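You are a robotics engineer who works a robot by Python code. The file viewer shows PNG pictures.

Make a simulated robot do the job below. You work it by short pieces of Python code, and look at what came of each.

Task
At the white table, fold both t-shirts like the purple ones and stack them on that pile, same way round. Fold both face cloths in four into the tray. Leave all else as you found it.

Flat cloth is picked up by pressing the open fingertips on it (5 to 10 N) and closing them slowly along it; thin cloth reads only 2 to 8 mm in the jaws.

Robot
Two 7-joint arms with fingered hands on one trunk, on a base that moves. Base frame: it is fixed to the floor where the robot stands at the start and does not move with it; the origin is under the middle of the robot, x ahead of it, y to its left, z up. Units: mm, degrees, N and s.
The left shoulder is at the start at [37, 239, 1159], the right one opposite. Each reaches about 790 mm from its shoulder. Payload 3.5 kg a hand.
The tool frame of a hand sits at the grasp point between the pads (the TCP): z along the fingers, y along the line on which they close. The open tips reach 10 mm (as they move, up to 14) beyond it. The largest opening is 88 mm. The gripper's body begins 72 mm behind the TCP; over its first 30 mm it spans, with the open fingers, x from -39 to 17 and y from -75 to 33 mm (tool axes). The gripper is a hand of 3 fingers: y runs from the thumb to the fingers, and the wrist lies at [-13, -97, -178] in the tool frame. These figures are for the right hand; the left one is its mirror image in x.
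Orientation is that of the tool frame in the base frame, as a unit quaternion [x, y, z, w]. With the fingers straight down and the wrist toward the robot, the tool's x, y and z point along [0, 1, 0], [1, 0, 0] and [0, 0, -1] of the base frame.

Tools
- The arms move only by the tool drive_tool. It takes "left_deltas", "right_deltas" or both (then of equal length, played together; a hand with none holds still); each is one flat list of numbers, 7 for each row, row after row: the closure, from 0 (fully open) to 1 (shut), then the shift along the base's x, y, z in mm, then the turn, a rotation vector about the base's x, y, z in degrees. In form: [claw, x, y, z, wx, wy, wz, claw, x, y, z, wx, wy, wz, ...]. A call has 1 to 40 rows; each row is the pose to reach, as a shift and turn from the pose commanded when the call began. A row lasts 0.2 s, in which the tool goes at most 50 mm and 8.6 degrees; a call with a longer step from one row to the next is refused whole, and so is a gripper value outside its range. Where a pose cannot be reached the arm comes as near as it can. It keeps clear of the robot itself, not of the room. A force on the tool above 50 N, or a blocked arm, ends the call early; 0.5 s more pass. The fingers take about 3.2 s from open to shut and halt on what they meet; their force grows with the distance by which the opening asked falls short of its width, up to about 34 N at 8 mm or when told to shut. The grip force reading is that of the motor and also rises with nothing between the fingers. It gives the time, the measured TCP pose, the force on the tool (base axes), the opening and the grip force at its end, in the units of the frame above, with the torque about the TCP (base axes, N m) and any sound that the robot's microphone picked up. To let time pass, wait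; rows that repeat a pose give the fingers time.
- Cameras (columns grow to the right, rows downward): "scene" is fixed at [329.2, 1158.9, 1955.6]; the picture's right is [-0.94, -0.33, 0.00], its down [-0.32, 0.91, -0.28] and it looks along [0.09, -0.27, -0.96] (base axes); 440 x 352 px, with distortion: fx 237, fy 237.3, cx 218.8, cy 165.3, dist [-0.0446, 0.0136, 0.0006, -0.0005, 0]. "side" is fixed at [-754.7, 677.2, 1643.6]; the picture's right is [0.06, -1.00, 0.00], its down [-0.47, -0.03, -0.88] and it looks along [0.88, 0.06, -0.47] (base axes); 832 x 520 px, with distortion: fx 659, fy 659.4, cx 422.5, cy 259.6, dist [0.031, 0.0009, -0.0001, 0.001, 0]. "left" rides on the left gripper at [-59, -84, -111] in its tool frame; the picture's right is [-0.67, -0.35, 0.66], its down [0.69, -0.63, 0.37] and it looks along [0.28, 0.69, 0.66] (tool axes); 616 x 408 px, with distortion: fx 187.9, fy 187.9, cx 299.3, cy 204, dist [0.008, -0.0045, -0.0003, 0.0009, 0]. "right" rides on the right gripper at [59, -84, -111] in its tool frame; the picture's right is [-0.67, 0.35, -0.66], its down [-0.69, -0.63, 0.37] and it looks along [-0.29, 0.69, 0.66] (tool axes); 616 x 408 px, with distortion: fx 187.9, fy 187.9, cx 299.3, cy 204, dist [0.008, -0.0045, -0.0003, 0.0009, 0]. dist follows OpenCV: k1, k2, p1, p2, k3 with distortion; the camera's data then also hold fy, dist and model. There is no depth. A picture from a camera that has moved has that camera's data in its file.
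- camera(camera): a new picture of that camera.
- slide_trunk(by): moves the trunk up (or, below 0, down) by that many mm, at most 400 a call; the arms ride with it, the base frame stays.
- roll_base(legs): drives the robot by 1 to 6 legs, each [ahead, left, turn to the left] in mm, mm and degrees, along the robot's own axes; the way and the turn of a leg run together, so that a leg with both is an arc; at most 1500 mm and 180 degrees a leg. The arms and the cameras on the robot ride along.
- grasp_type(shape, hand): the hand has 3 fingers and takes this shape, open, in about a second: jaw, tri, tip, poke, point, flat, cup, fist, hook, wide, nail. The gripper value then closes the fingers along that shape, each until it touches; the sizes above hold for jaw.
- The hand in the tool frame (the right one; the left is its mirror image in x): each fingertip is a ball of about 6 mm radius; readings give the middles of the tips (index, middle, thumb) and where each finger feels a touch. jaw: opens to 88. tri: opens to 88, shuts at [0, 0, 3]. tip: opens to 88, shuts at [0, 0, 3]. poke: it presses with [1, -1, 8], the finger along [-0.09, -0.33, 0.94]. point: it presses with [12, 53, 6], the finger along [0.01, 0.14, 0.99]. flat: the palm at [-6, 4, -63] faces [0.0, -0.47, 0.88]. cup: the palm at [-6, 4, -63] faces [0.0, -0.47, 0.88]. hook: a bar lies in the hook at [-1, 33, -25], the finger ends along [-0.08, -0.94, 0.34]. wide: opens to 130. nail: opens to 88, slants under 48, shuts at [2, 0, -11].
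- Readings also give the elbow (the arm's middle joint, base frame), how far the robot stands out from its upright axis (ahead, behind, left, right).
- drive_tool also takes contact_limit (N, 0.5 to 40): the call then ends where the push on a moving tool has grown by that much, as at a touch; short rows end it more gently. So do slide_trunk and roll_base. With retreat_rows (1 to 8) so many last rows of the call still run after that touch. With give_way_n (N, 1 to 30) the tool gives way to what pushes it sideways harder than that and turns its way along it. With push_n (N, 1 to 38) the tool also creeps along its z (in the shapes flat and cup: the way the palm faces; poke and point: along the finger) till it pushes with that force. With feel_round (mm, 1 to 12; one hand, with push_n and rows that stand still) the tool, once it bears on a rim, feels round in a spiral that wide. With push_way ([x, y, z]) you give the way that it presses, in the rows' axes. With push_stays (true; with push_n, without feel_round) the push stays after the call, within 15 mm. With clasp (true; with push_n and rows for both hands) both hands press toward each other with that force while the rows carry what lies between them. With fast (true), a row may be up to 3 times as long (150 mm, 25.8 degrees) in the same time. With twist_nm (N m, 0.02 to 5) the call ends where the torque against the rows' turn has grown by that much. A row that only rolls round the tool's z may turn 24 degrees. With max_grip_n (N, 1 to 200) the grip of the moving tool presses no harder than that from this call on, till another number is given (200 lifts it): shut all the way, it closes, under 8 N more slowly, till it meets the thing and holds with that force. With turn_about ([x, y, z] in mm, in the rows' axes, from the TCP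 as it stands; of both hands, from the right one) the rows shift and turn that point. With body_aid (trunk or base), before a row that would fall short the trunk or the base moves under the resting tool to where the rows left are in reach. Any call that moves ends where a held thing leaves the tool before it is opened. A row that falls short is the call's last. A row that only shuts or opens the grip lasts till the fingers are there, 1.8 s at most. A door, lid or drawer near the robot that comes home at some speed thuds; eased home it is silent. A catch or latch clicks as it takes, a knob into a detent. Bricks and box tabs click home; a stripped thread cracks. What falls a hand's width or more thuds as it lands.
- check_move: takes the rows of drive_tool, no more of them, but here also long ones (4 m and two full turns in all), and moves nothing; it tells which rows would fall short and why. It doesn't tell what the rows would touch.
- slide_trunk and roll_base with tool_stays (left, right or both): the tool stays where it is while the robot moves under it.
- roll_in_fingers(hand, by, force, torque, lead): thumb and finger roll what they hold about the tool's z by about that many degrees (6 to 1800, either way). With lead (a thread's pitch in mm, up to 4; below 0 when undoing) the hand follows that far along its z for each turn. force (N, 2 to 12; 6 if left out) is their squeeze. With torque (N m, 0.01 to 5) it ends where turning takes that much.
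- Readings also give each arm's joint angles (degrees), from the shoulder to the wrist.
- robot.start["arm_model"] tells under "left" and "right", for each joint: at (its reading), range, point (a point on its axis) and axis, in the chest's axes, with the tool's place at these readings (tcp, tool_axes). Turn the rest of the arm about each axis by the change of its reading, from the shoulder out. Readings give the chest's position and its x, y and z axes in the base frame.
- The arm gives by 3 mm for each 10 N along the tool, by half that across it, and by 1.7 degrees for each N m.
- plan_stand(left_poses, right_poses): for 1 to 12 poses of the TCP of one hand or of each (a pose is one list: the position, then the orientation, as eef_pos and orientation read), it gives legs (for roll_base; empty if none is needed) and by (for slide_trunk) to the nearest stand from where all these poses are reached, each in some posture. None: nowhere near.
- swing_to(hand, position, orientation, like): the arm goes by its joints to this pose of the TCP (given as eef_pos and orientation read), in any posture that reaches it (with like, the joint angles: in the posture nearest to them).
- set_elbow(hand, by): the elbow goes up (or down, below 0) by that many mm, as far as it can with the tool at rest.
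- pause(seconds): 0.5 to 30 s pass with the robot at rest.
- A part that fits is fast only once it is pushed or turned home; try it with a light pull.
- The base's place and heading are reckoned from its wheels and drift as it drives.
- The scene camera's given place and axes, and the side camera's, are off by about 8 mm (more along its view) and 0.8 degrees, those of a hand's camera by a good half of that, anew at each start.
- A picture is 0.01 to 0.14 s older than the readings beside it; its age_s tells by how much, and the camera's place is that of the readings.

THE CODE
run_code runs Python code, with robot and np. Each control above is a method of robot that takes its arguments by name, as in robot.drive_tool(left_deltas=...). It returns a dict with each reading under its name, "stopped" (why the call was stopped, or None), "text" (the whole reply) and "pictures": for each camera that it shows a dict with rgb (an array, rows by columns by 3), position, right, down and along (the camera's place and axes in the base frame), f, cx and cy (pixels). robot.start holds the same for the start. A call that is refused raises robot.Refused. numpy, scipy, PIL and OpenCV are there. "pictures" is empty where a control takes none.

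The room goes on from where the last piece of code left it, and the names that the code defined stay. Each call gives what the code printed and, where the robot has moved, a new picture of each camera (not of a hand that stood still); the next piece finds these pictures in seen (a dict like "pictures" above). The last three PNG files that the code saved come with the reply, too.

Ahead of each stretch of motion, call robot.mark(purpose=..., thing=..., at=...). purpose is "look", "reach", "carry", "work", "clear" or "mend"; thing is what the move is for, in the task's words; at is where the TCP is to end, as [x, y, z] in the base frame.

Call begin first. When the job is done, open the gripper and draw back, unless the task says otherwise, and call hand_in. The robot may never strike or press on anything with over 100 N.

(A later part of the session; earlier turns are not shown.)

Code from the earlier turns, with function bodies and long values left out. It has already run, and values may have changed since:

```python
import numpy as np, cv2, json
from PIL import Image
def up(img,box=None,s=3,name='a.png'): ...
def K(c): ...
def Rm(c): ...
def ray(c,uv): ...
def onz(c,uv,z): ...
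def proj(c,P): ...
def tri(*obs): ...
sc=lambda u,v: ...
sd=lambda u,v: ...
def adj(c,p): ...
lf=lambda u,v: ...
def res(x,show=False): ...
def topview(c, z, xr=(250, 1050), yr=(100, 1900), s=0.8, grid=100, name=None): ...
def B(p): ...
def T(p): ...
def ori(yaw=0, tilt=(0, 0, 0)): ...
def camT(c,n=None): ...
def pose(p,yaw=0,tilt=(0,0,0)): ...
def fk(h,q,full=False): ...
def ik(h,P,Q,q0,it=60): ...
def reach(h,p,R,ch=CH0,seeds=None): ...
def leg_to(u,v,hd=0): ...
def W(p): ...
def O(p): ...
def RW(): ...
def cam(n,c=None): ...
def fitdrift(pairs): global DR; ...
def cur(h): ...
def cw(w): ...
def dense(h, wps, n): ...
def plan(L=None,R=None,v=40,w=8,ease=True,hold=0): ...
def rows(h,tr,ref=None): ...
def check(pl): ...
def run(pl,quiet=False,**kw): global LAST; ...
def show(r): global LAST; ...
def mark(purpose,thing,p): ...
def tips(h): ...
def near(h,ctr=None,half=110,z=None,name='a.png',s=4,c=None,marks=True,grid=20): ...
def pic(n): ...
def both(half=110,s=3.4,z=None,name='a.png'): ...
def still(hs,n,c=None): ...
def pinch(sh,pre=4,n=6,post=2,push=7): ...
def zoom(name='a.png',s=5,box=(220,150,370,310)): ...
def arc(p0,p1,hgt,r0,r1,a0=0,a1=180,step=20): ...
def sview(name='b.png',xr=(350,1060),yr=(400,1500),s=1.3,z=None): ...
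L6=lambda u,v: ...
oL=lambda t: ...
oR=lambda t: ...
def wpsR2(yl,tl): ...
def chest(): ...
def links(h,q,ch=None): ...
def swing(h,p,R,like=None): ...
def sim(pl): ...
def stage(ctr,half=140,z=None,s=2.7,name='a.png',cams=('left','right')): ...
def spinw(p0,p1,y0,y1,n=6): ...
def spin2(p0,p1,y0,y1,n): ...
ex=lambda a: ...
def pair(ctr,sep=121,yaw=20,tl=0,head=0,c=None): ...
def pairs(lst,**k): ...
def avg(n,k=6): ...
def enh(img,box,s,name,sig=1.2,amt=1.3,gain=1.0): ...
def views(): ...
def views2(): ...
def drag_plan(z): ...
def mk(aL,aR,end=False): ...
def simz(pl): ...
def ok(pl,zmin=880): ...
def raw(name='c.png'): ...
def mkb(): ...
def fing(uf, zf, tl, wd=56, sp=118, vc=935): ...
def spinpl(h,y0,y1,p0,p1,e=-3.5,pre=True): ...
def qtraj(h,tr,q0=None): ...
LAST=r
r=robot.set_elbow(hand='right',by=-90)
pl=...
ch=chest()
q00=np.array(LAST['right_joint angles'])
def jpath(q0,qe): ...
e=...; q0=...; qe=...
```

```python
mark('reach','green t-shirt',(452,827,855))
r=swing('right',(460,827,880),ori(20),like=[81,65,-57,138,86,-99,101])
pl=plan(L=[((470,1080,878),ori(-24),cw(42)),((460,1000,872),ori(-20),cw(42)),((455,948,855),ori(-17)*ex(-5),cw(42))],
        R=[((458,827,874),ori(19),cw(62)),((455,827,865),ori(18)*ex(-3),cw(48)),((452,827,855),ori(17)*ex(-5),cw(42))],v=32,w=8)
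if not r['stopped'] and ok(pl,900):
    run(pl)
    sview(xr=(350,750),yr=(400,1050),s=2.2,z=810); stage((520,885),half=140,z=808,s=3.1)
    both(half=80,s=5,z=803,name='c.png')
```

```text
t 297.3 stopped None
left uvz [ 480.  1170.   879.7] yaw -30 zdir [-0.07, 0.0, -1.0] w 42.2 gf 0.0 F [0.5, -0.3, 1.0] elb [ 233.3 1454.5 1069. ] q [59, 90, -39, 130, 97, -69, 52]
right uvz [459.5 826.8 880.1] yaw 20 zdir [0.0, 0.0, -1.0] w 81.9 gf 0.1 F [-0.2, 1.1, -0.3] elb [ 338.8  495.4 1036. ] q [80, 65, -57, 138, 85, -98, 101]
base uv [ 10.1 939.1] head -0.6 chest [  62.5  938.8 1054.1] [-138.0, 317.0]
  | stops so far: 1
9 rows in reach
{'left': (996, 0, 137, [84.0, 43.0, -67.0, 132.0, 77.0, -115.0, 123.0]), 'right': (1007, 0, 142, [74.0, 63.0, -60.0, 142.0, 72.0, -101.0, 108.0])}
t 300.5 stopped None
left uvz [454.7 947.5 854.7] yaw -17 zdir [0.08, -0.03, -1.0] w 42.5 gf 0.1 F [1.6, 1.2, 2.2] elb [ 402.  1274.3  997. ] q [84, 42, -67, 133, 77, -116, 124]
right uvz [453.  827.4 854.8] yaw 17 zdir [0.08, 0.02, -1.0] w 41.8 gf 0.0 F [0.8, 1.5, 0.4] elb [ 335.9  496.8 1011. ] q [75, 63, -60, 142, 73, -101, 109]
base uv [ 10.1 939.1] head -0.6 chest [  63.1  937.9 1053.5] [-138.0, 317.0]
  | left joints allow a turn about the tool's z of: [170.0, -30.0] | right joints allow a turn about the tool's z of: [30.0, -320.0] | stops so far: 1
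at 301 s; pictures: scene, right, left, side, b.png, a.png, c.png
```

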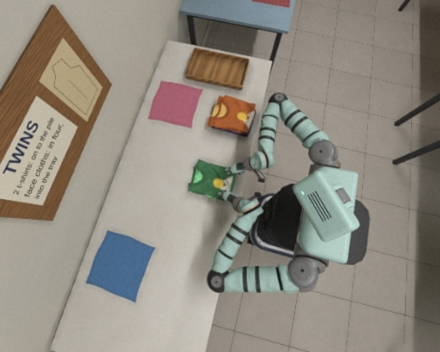

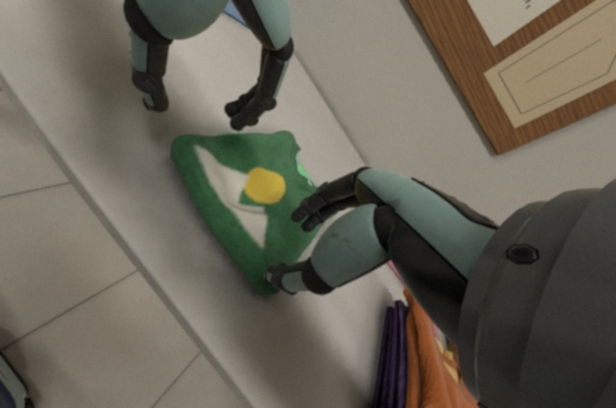

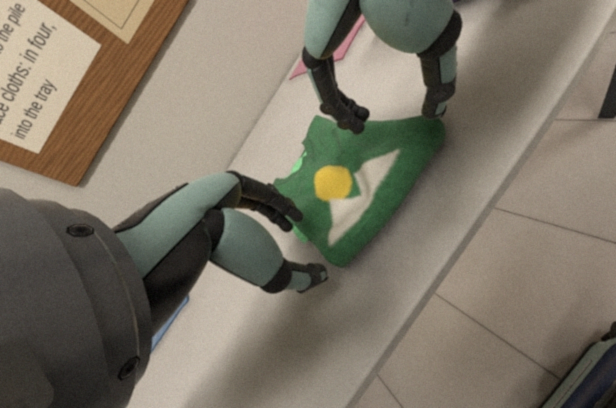

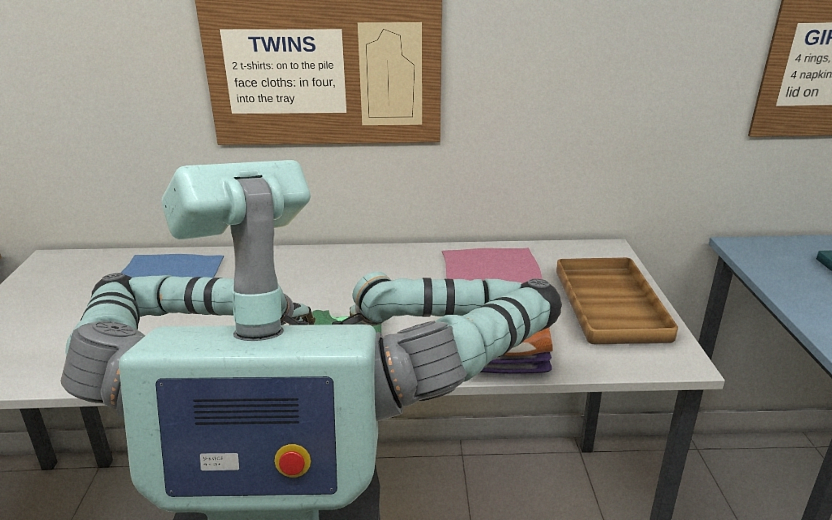

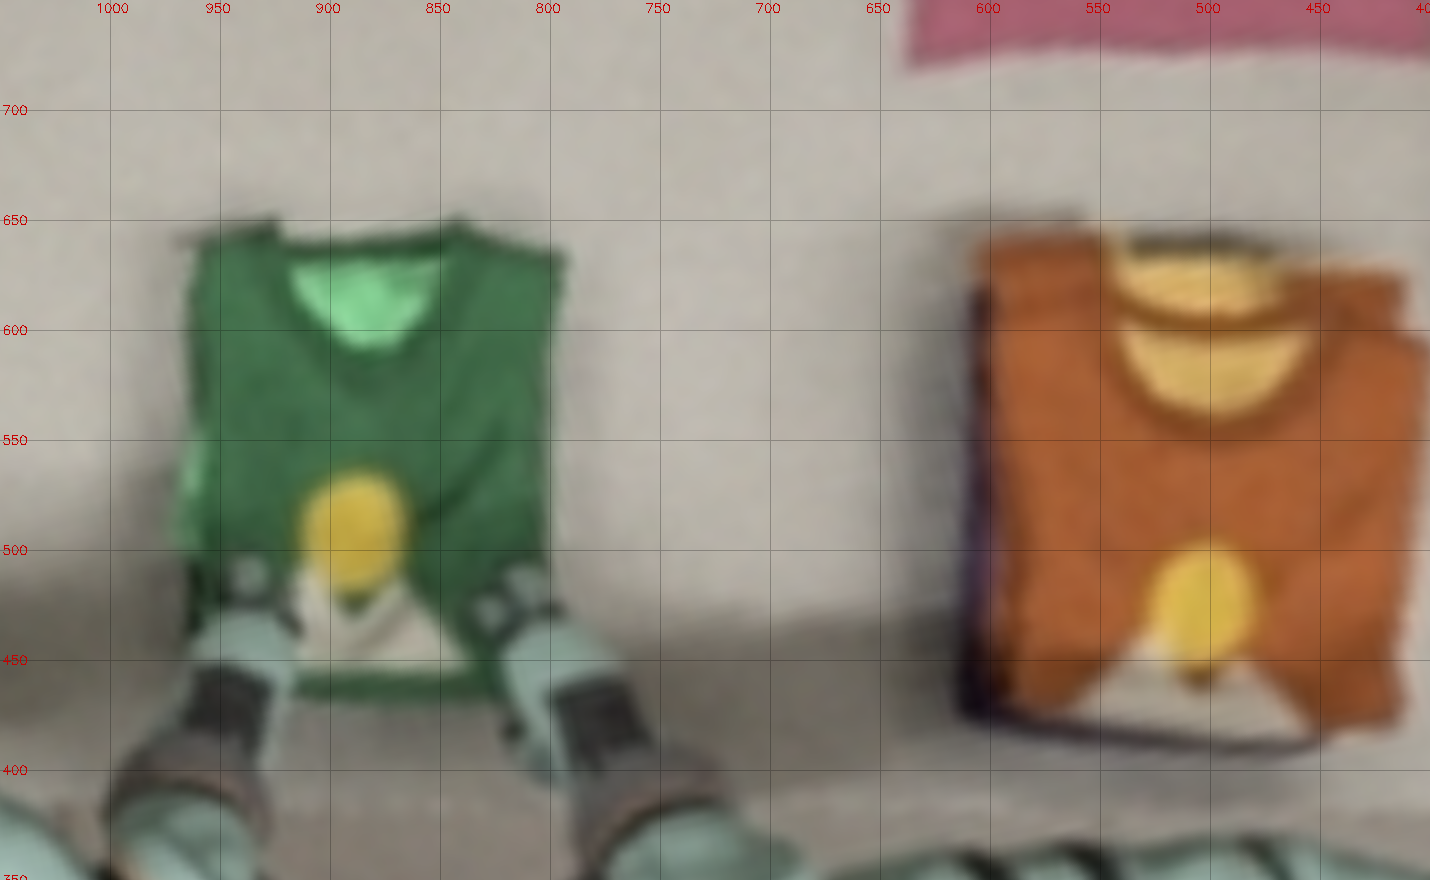

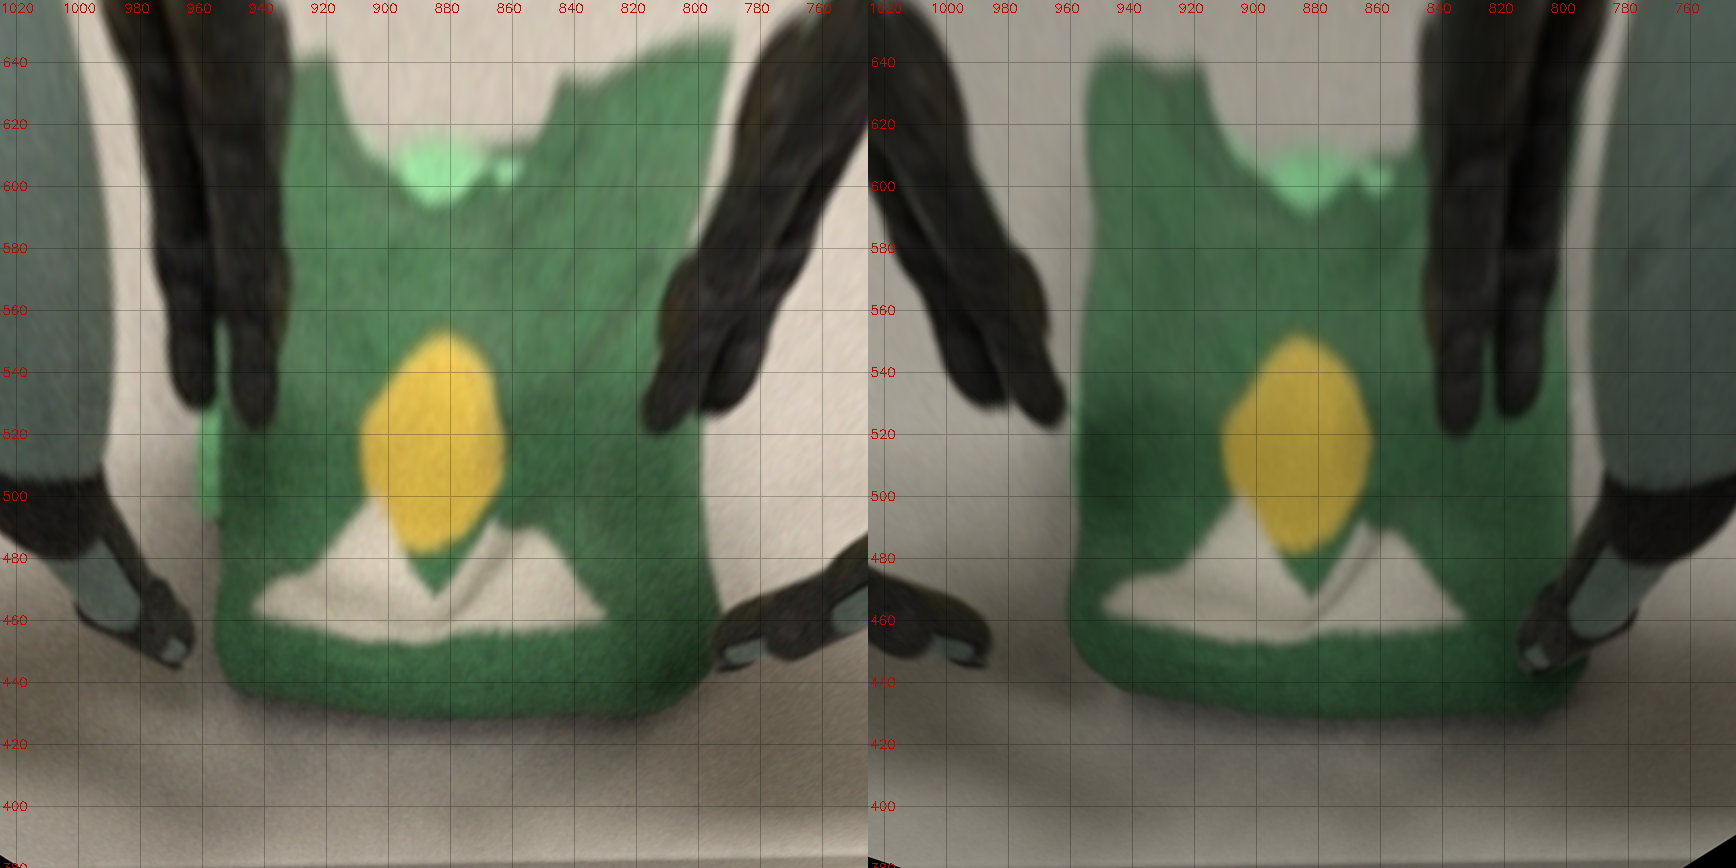

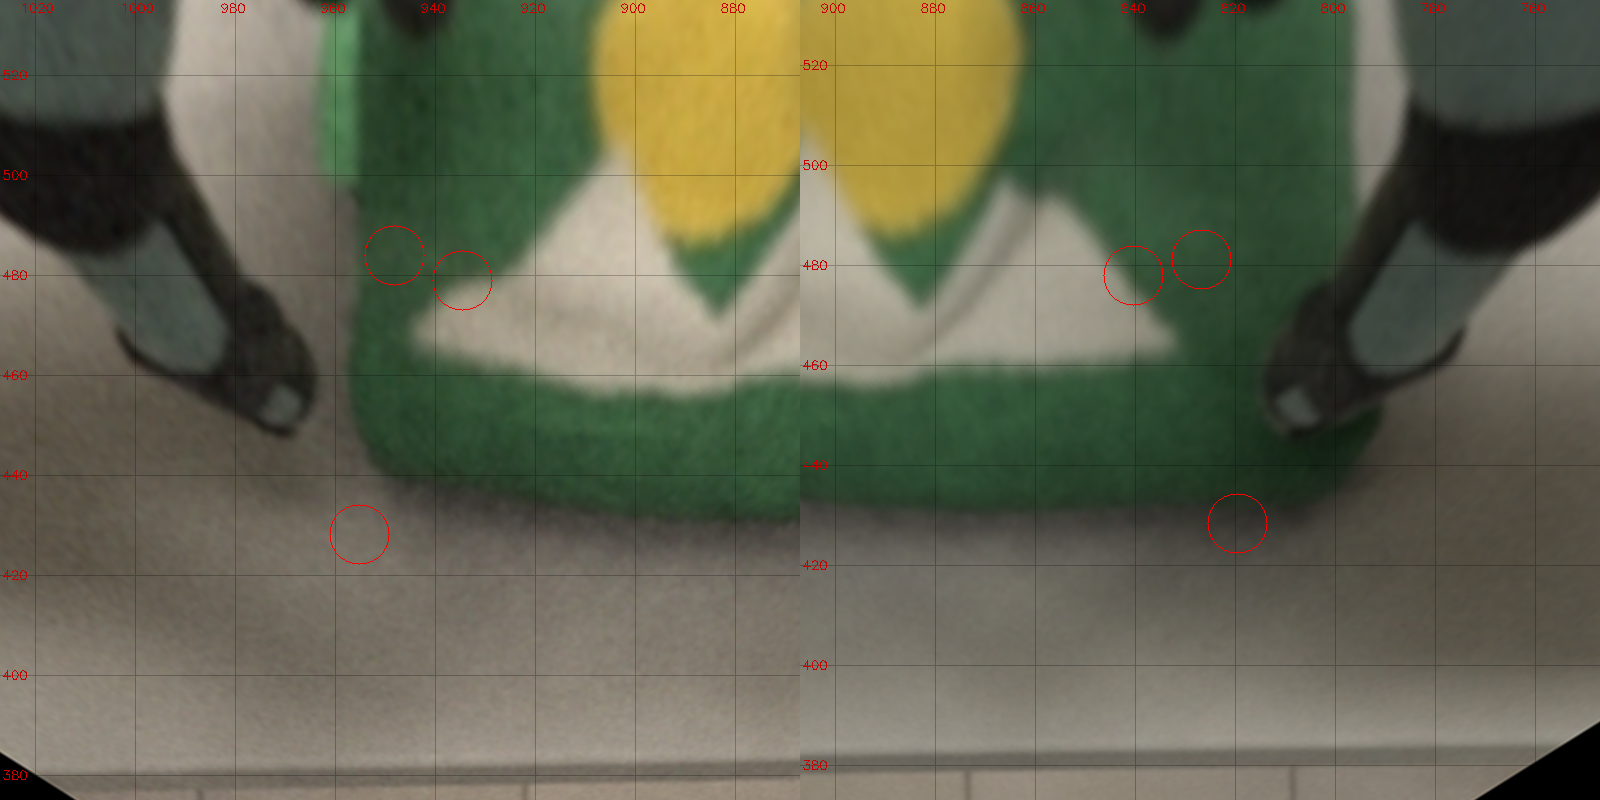

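```python
pl=plan(L=[((456,937,830),ori(-17)*ex(-5),cw(42)),((456,936,797),ori(-17)*ex(-5),cw(42))],R=[((451,821,830),ori(17)*ex(-5),cw(42)),((451,820,797),ori(17)*ex(-5),cw(42))],v=14,w=6)
if ok(pl,900):
    mark('reach','green t-shirt',(456,936,797)); run(pl)
    pinch({'left':(9,-2),'right':(9,2)},pre=3,n=8,push=6)
    both(half=80,s=5,z=800); zoom('c.png')
```

```text
6 rows in reach
{'left': (953, 0, 132, [77.0, 39.0, -72.0, 128.0, 64.0, -111.0, 121.0]), 'right': (968, 0, 142, [66.0, 61.0, -64.0, 140.0, 58.0, -96.0, 105.0])}
t 302.0 stopped None
left uvz [456.8 936.1 797.9] yaw -17 zdir [0.09, -0.02, -1.0] w 42.5 gf 0.0 F [0.8, 1.4, 3.4] elb [ 393.8 1264.1  955. ] q [78, 38, -72, 128, 65, -112, 121]
right uvz [450.  820.  797.9] yaw 17 zdir [0.08, 0.03, -1.0] w 41.8 gf 0.0 F [0.8, 1.9, 3.0] elb [317.  489.9 971. ] q [66, 62, -64, 140, 58, -96, 105]
base uv [ 10.1 939.1] head -0.6 chest [  62.8  937.9 1053.5] [-138.0, 317.0]
  | left joints allow a turn about the tool's z of: [260.0, -30.0] | right joints allow a turn about the tool's z of: [30.0, -250.0] | stops so far: 1
t 305.1 stopped None
left uvz [465.3 934.2 798. ] yaw -17 zdir [0.09, -0.02, -1.0] w 0.0 gf 12.7 F [0.3, -0.5, 6.5] elb [ 393.7 1263.1  956. ] q [78, 38, -72, 126, 64, -110, 119]
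right uvz [459.1 821.9 797.1] yaw 17 zdir [0.08, 0.03, -1.0] w 3.1 gf 11.8 F [1.5, 2.4, 5.4] elb [319.2 491.6 970. ] q [66, 61, -63, 138, 58, -95, 104]
base uv [ 10.1 939.1] head -0.6 chest [  62.   937.9 1053.5] [-138.0, 317.0]
  | left joints allow a turn about the tool's z of: [250.0, -30.0] | right joints allow a turn about the tool's z of: [40.0, -250.0] | stops so far: 1
at 306 s; pictures: scene, right, left, side, a.png, c.png
```

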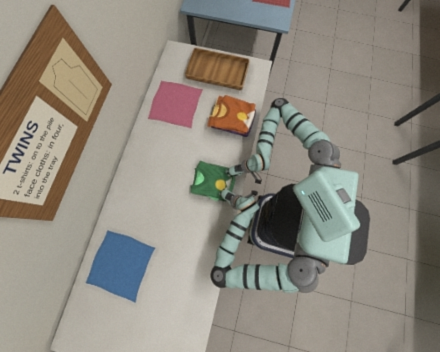

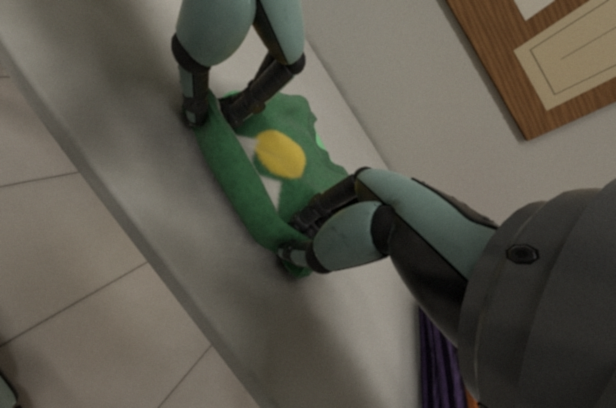

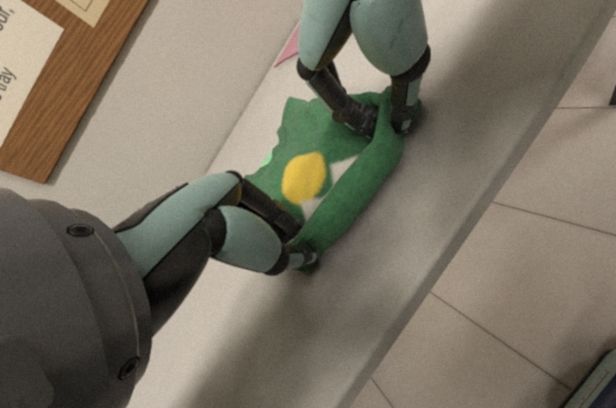

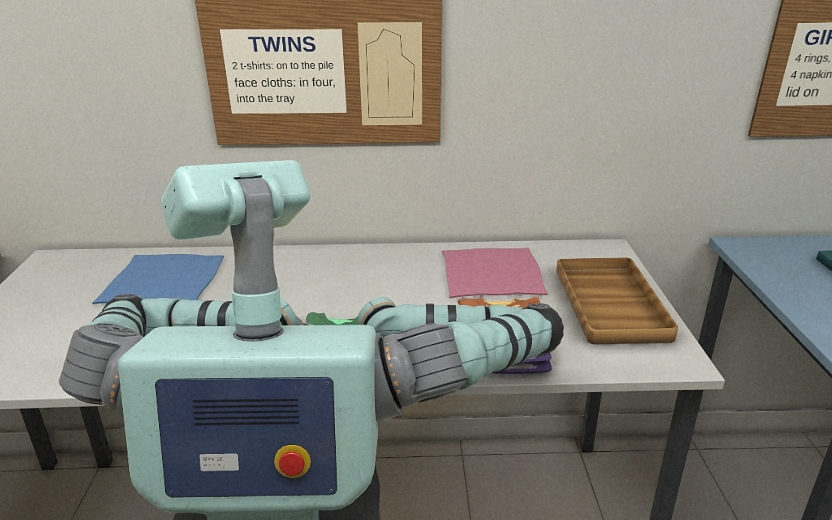

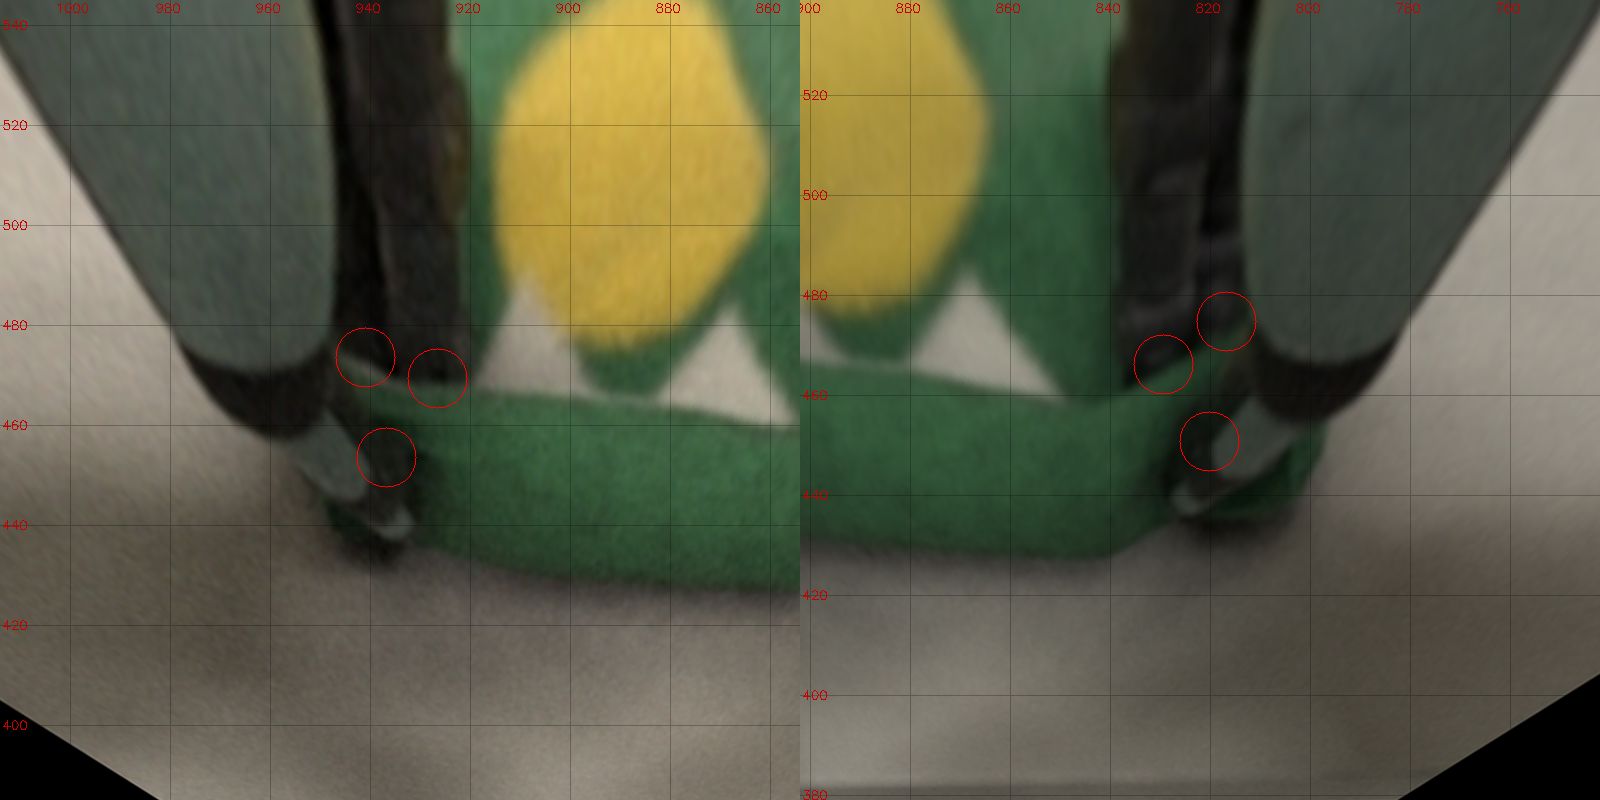

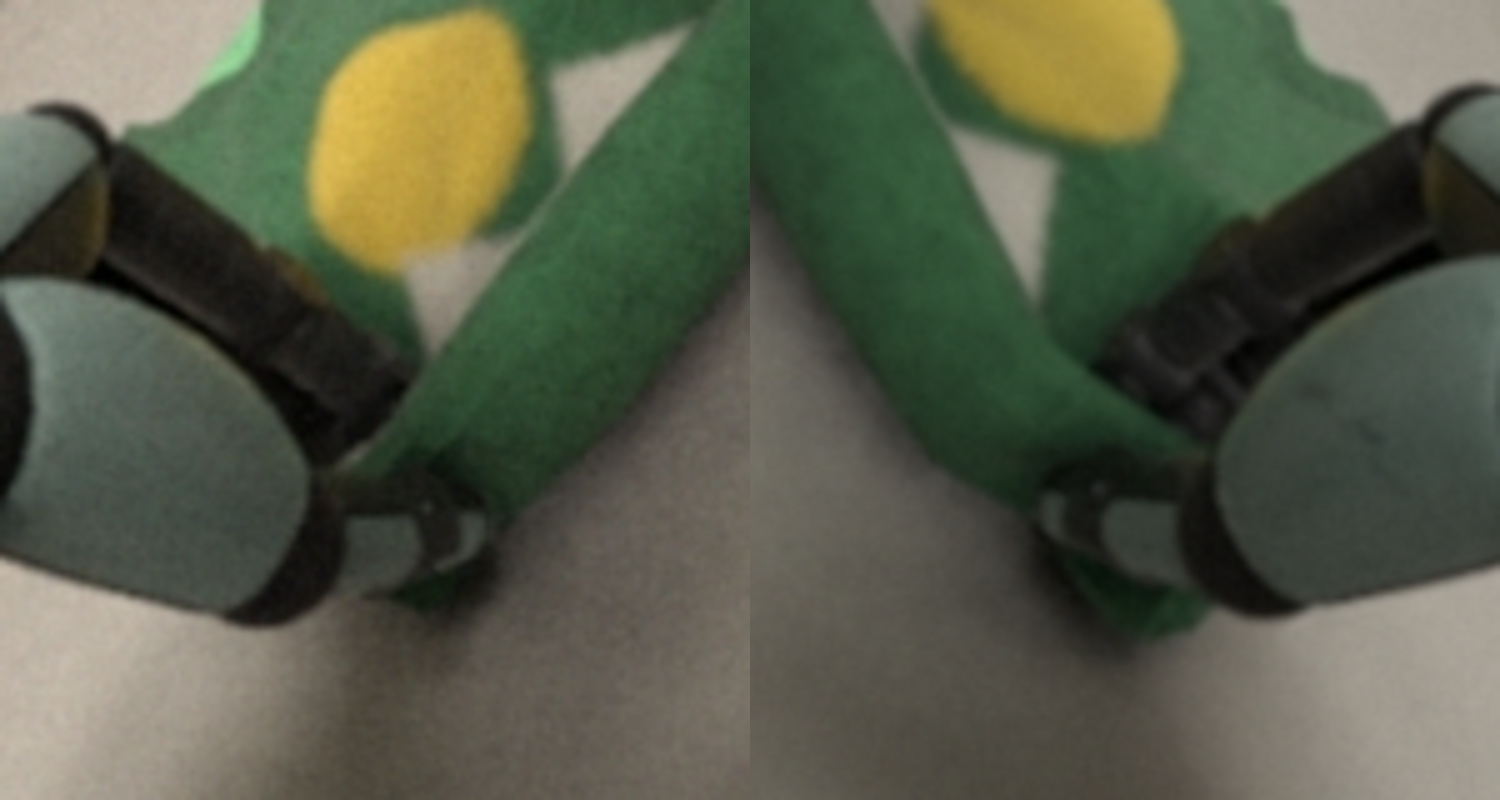

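```python
pL,RL=cur('left'); pR,RR=cur('right'); sep=113
lift=[((472,878,845),sep,17,-5,-2),((505,878,910),sep,18,-5,-1),((565,878,975),sep,20,-4,0),((625,878,1035),sep,22,-3,0),((640,878,1080),sep,22,-3,0)]
g=ok(plan(**pairs(lift,c=1),v=24,w=6),900)
if g:
    mark('carry','green t-shirt',(455,580,870)); run(plan(**pairs(lift[:2],c=1),v=18,w=6))
    raw(); zoom('a.png')
```

```text
16 rows in reach
{'left': (963, 0, 127, [109.0, 36.0, -48.0, 77.0, 98.0, -107.0, 72.0]), 'right': (975, 0, 139, [104.0, 53.0, -48.0, 85.0, 105.0, -102.0, 63.0])}
t 308.0 stopped None
left uvz [506.5 934.5 908.6] yaw -19 zdir [0.09, -0.0, -1.0] w 0.0 gf 12.1 F [-0.3, 0.4, 0.8] elb [ 411.6 1261.1 1033. ] q [92, 42, -61, 122, 84, -112, 112]
right uvz [504.3 821.5 907.7] yaw 17 zdir [0.09, -0.01, -1.0] w 3.1 gf 12.2 F [-0.2, 2.2, 0.4] elb [ 345.6  502.7 1044. ] q [83, 64, -55, 133, 84, -100, 99]
base uv [ 10.1 939.1] head -0.6 chest [  63.5  937.8 1053.4] [-138.0, 317.0]
  | left joints allow a turn about the tool's z of: [140.0, -60.0] | right joints allow a turn about the tool's z of: [50.0, -130.0] | stops so far: 1
at 308 s; pictures: scene, right, left, side, c.png, a.png
```

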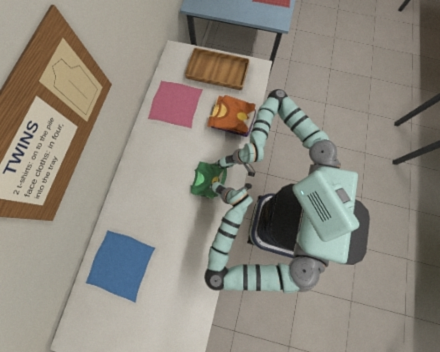

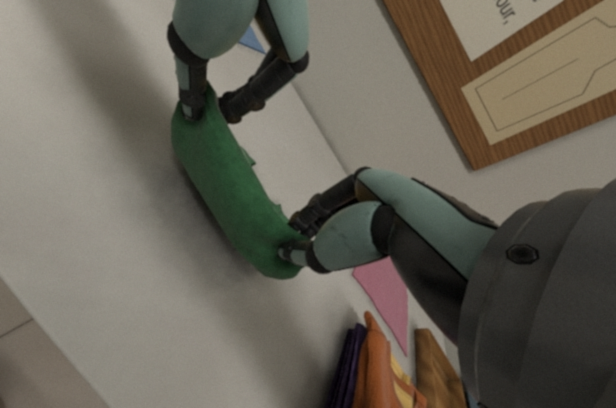

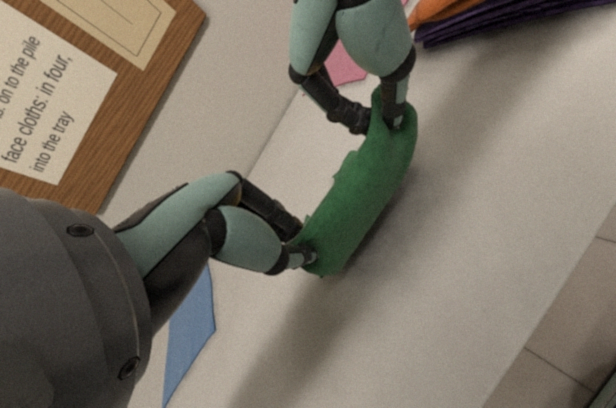

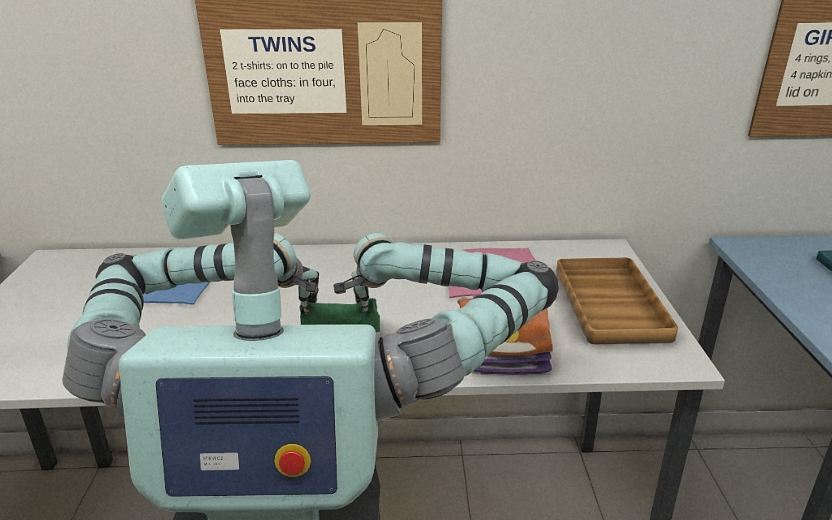

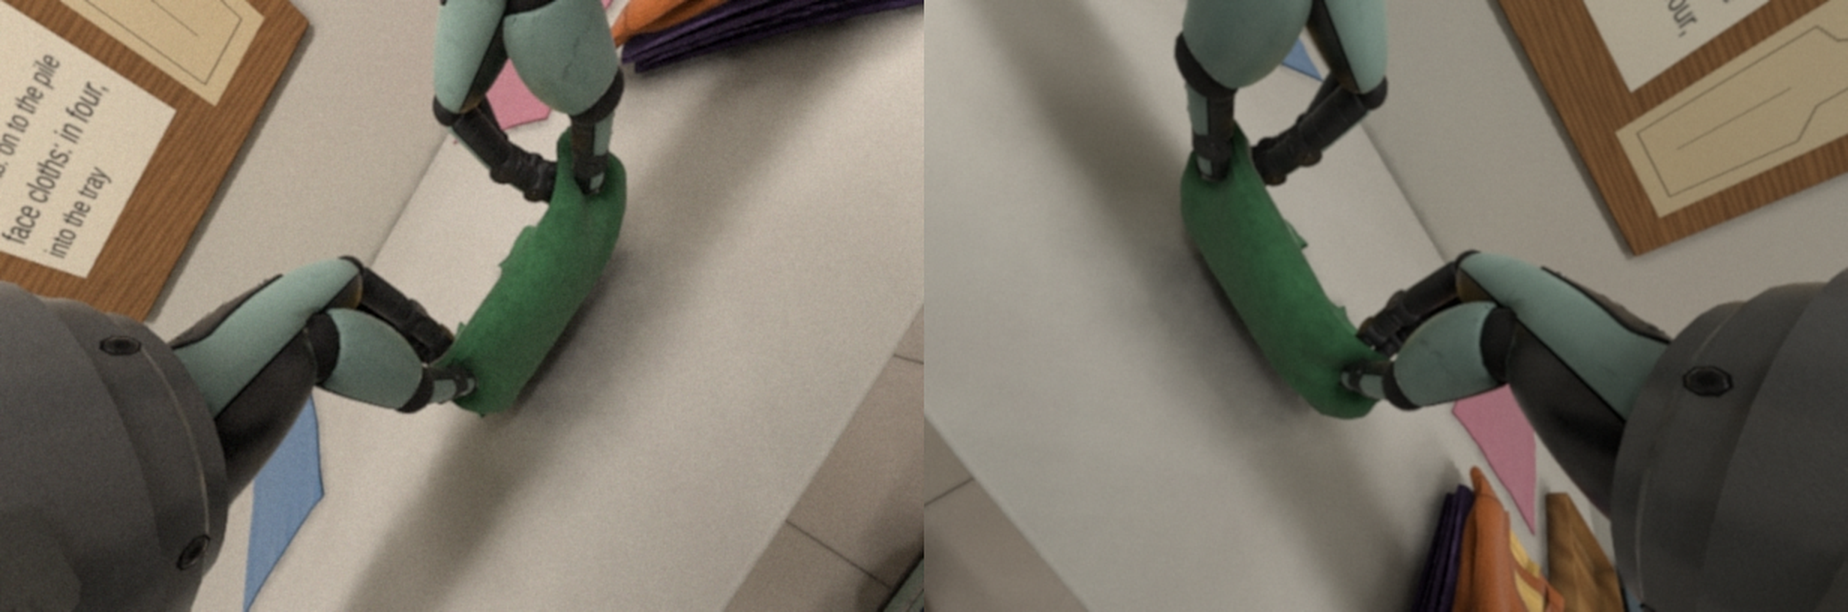

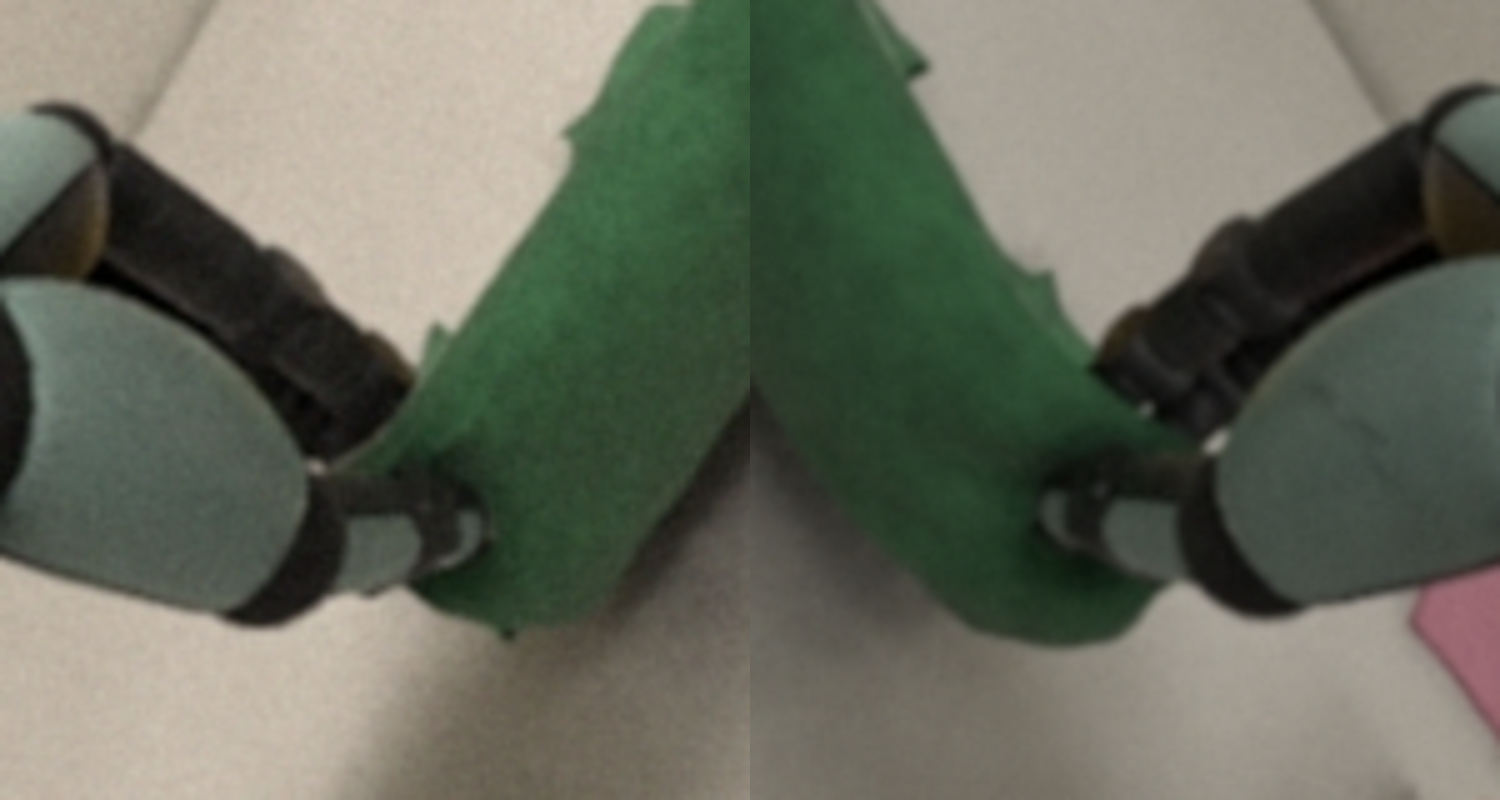

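```python
mark('carry','green t-shirt',(455,580,870))
r=run(plan(**pairs(lift[2:],c=1),v=22,w=6))
Image.fromarray(pic('side')['rgb'][180:400,250:650]).resize((1600,880),Image.LANCZOS).save('a.png')
if not r['stopped']:
    r=robot.roll_base(legs=[leg_to(4,580,0)]); show(r)
    raw(); sview(xr=(350,750),yr=(300,800),s=2.4,z=845)
```

```text
t 311.8 stopped None
left uvz [ 639.5  934.4 1079.5] yaw -22 zdir [0.05, 0.0, -1.0] w 0.0 gf 11.8 F [1.3, -0.5, 1.0] elb [ 418.5 1207.  1122. ] q [109, 36, -48, 78, 99, -107, 73]
right uvz [ 640.5  821.7 1079.9] yaw 22 zdir [0.05, 0.0, -1.0] w 3.1 gf 11.9 F [0.7, 1.8, -3.6] elb [ 385.8  572.6 1121. ] q [104, 54, -48, 86, 106, -102, 63]
base uv [ 10.1 939.1] head -0.6 chest [  64.2  937.9 1053.4] [-138.0, 317.0]
  | left joints allow a turn about the tool's z of: [80.0, -80.0] | right joints allow a turn about the tool's z of: [80.0, -80.0] | stops so far: 1
t 315.9 stopped None
left uvz [ 636.4  577.7 1079.6] yaw -22 zdir [0.05, 0.0, -1.0] w 0.0 gf 11.8 F [-0.2, 0.9, 2.7] elb [ 414.2  849.2 1122. ] q [109, 36, -49, 78, 99, -107, 73]
right uvz [ 638.3  464.8 1079.8] yaw 23 zdir [0.05, 0.0, -1.0] w 3.1 gf 11.8 F [0.1, 4.0, -1.0] elb [ 385.4  214.4 1121. ] q [104, 54, -48, 86, 106, -102, 63]
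base uv [  5.2 574.8] head -0.5 chest [  61.2  576.9 1053.4] [-138.0, 316.0]
  | stops so far: 1
at 317 s; pictures: scene, right, left, side, a.png, c.png, b.png
```

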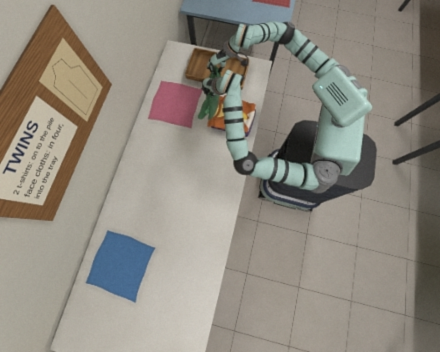

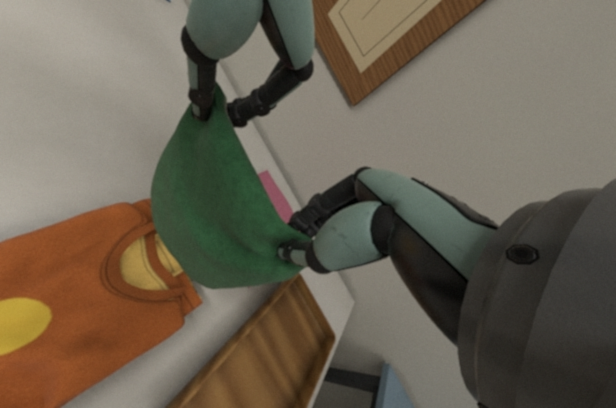

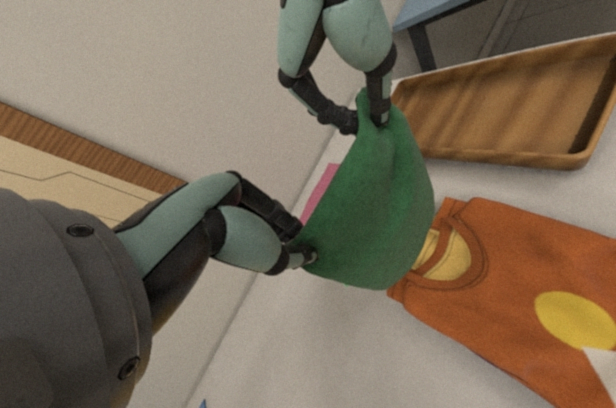

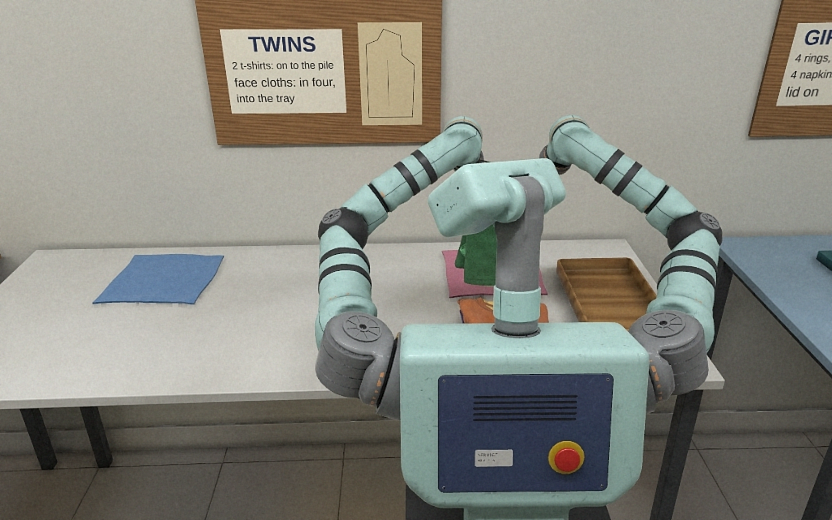

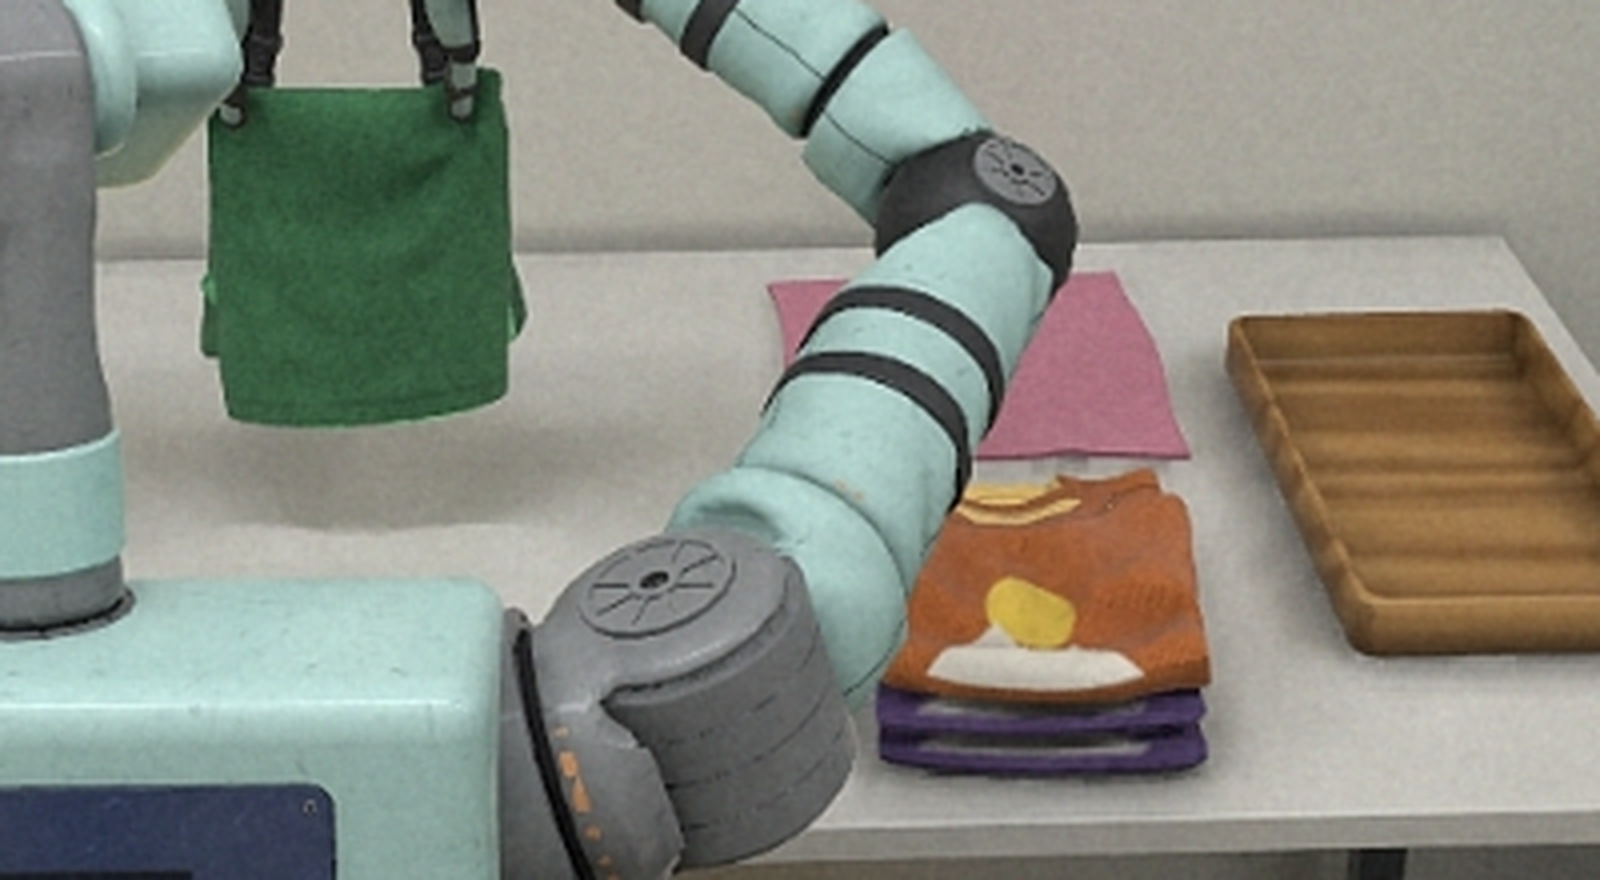

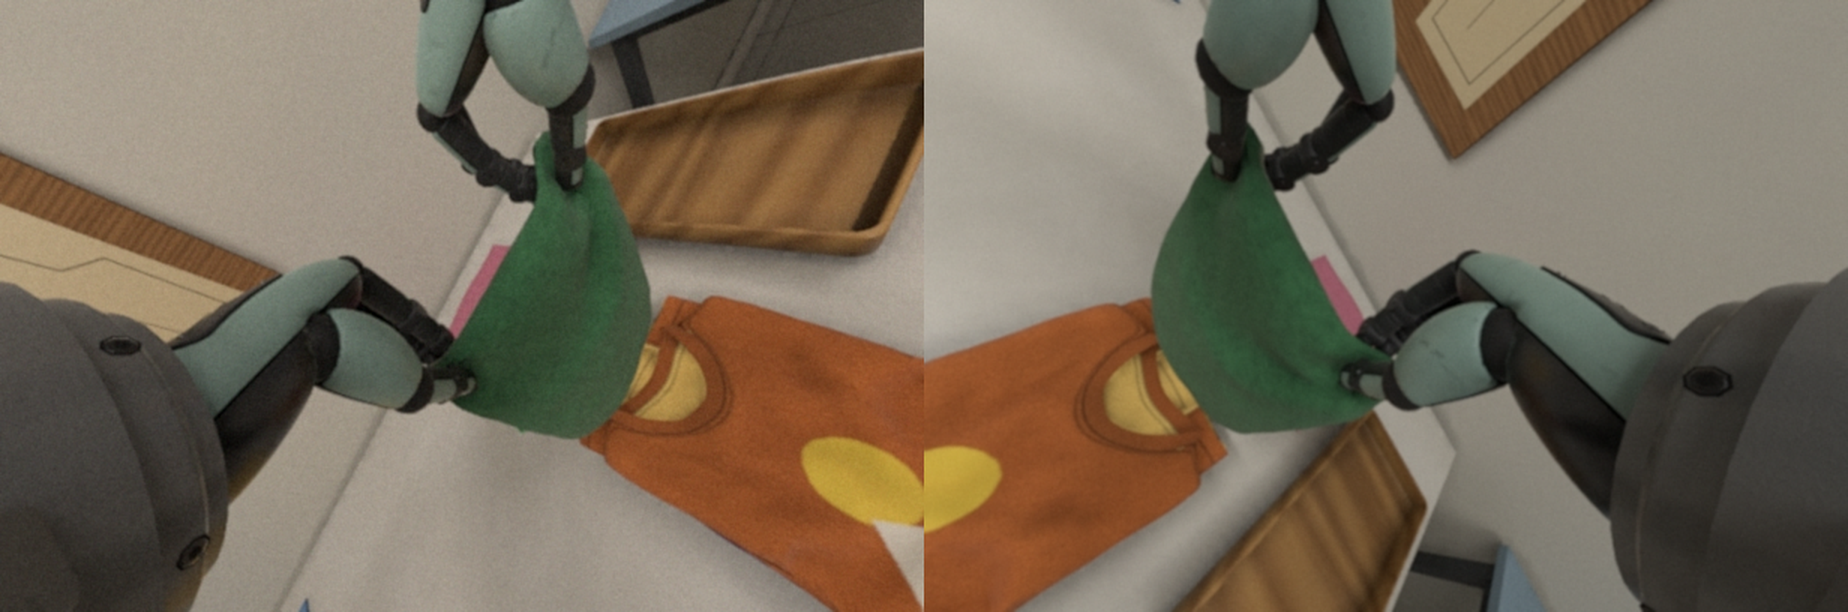

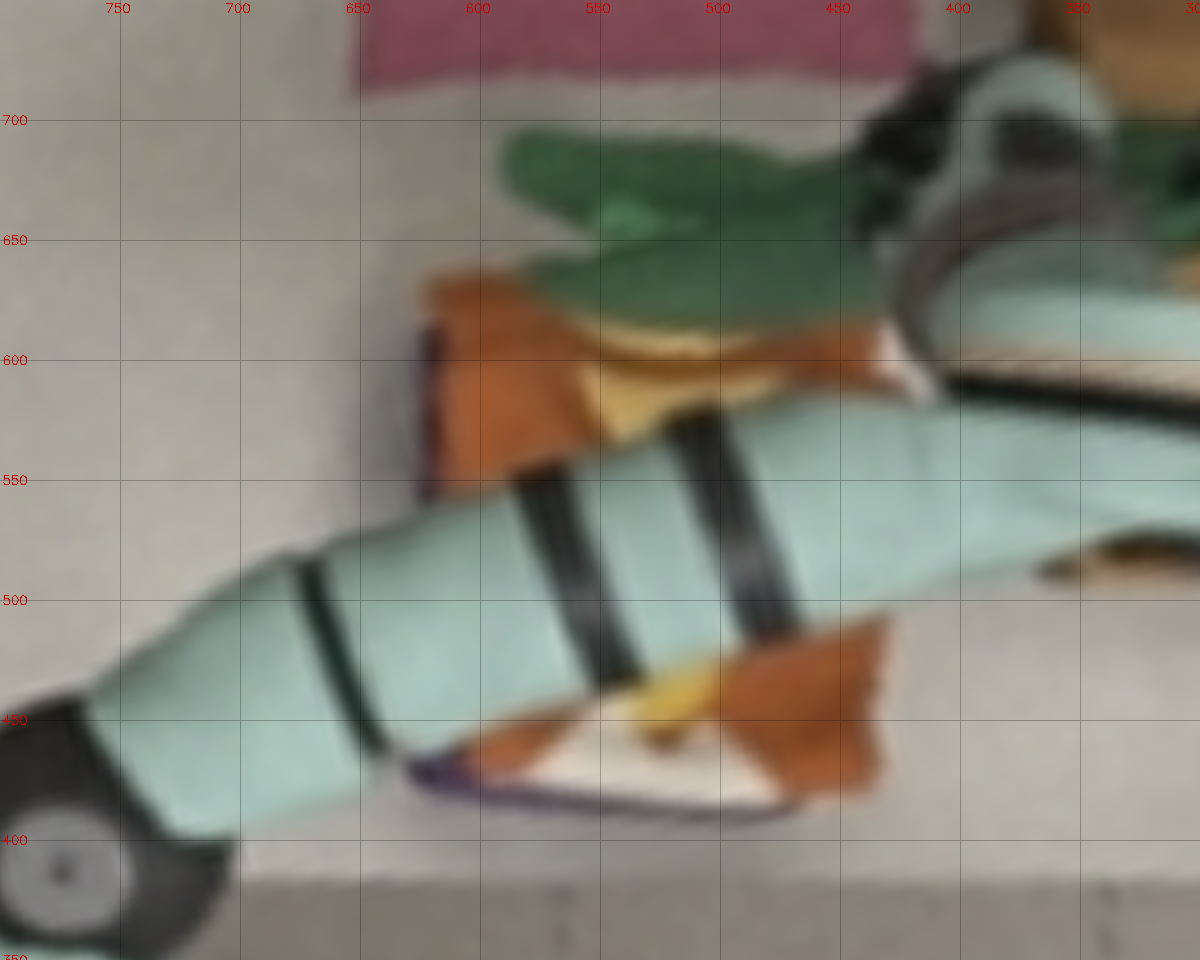

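```python
cs=avg('side',3)
enh(cs['rgb'],(430,215,570,335),7,'c.png',amt=.4)
for px in [(482,285),(465,281),(458,265)]:
    o,d=ray(cs,px)
    for u in (625,680): print(px,u,(o+d*(u-o[0])/d[0]).round())
cL=pic('left'); cR=pic('right')
ims=[np.hstack([topview(c,z,xr=(400,680),yr=(380,660),s=2.4,grid=20) for c in (cL,cR)]) for z in (840,855)]
Image.fromarray(np.vstack(ims)).save('a.png')
```

```text
(482, 285) 625 [625. 561. 876.]
(482, 285) 680 [680. 553. 843.]
(465, 281) 625 [625. 600. 888.]
(465, 281) 680 [680. 594. 856.]
(458, 265) 625 [625. 618. 930.]
(458, 265) 680 [680. 612. 900.]
at 317 s; pictures: c.png, a.png
```

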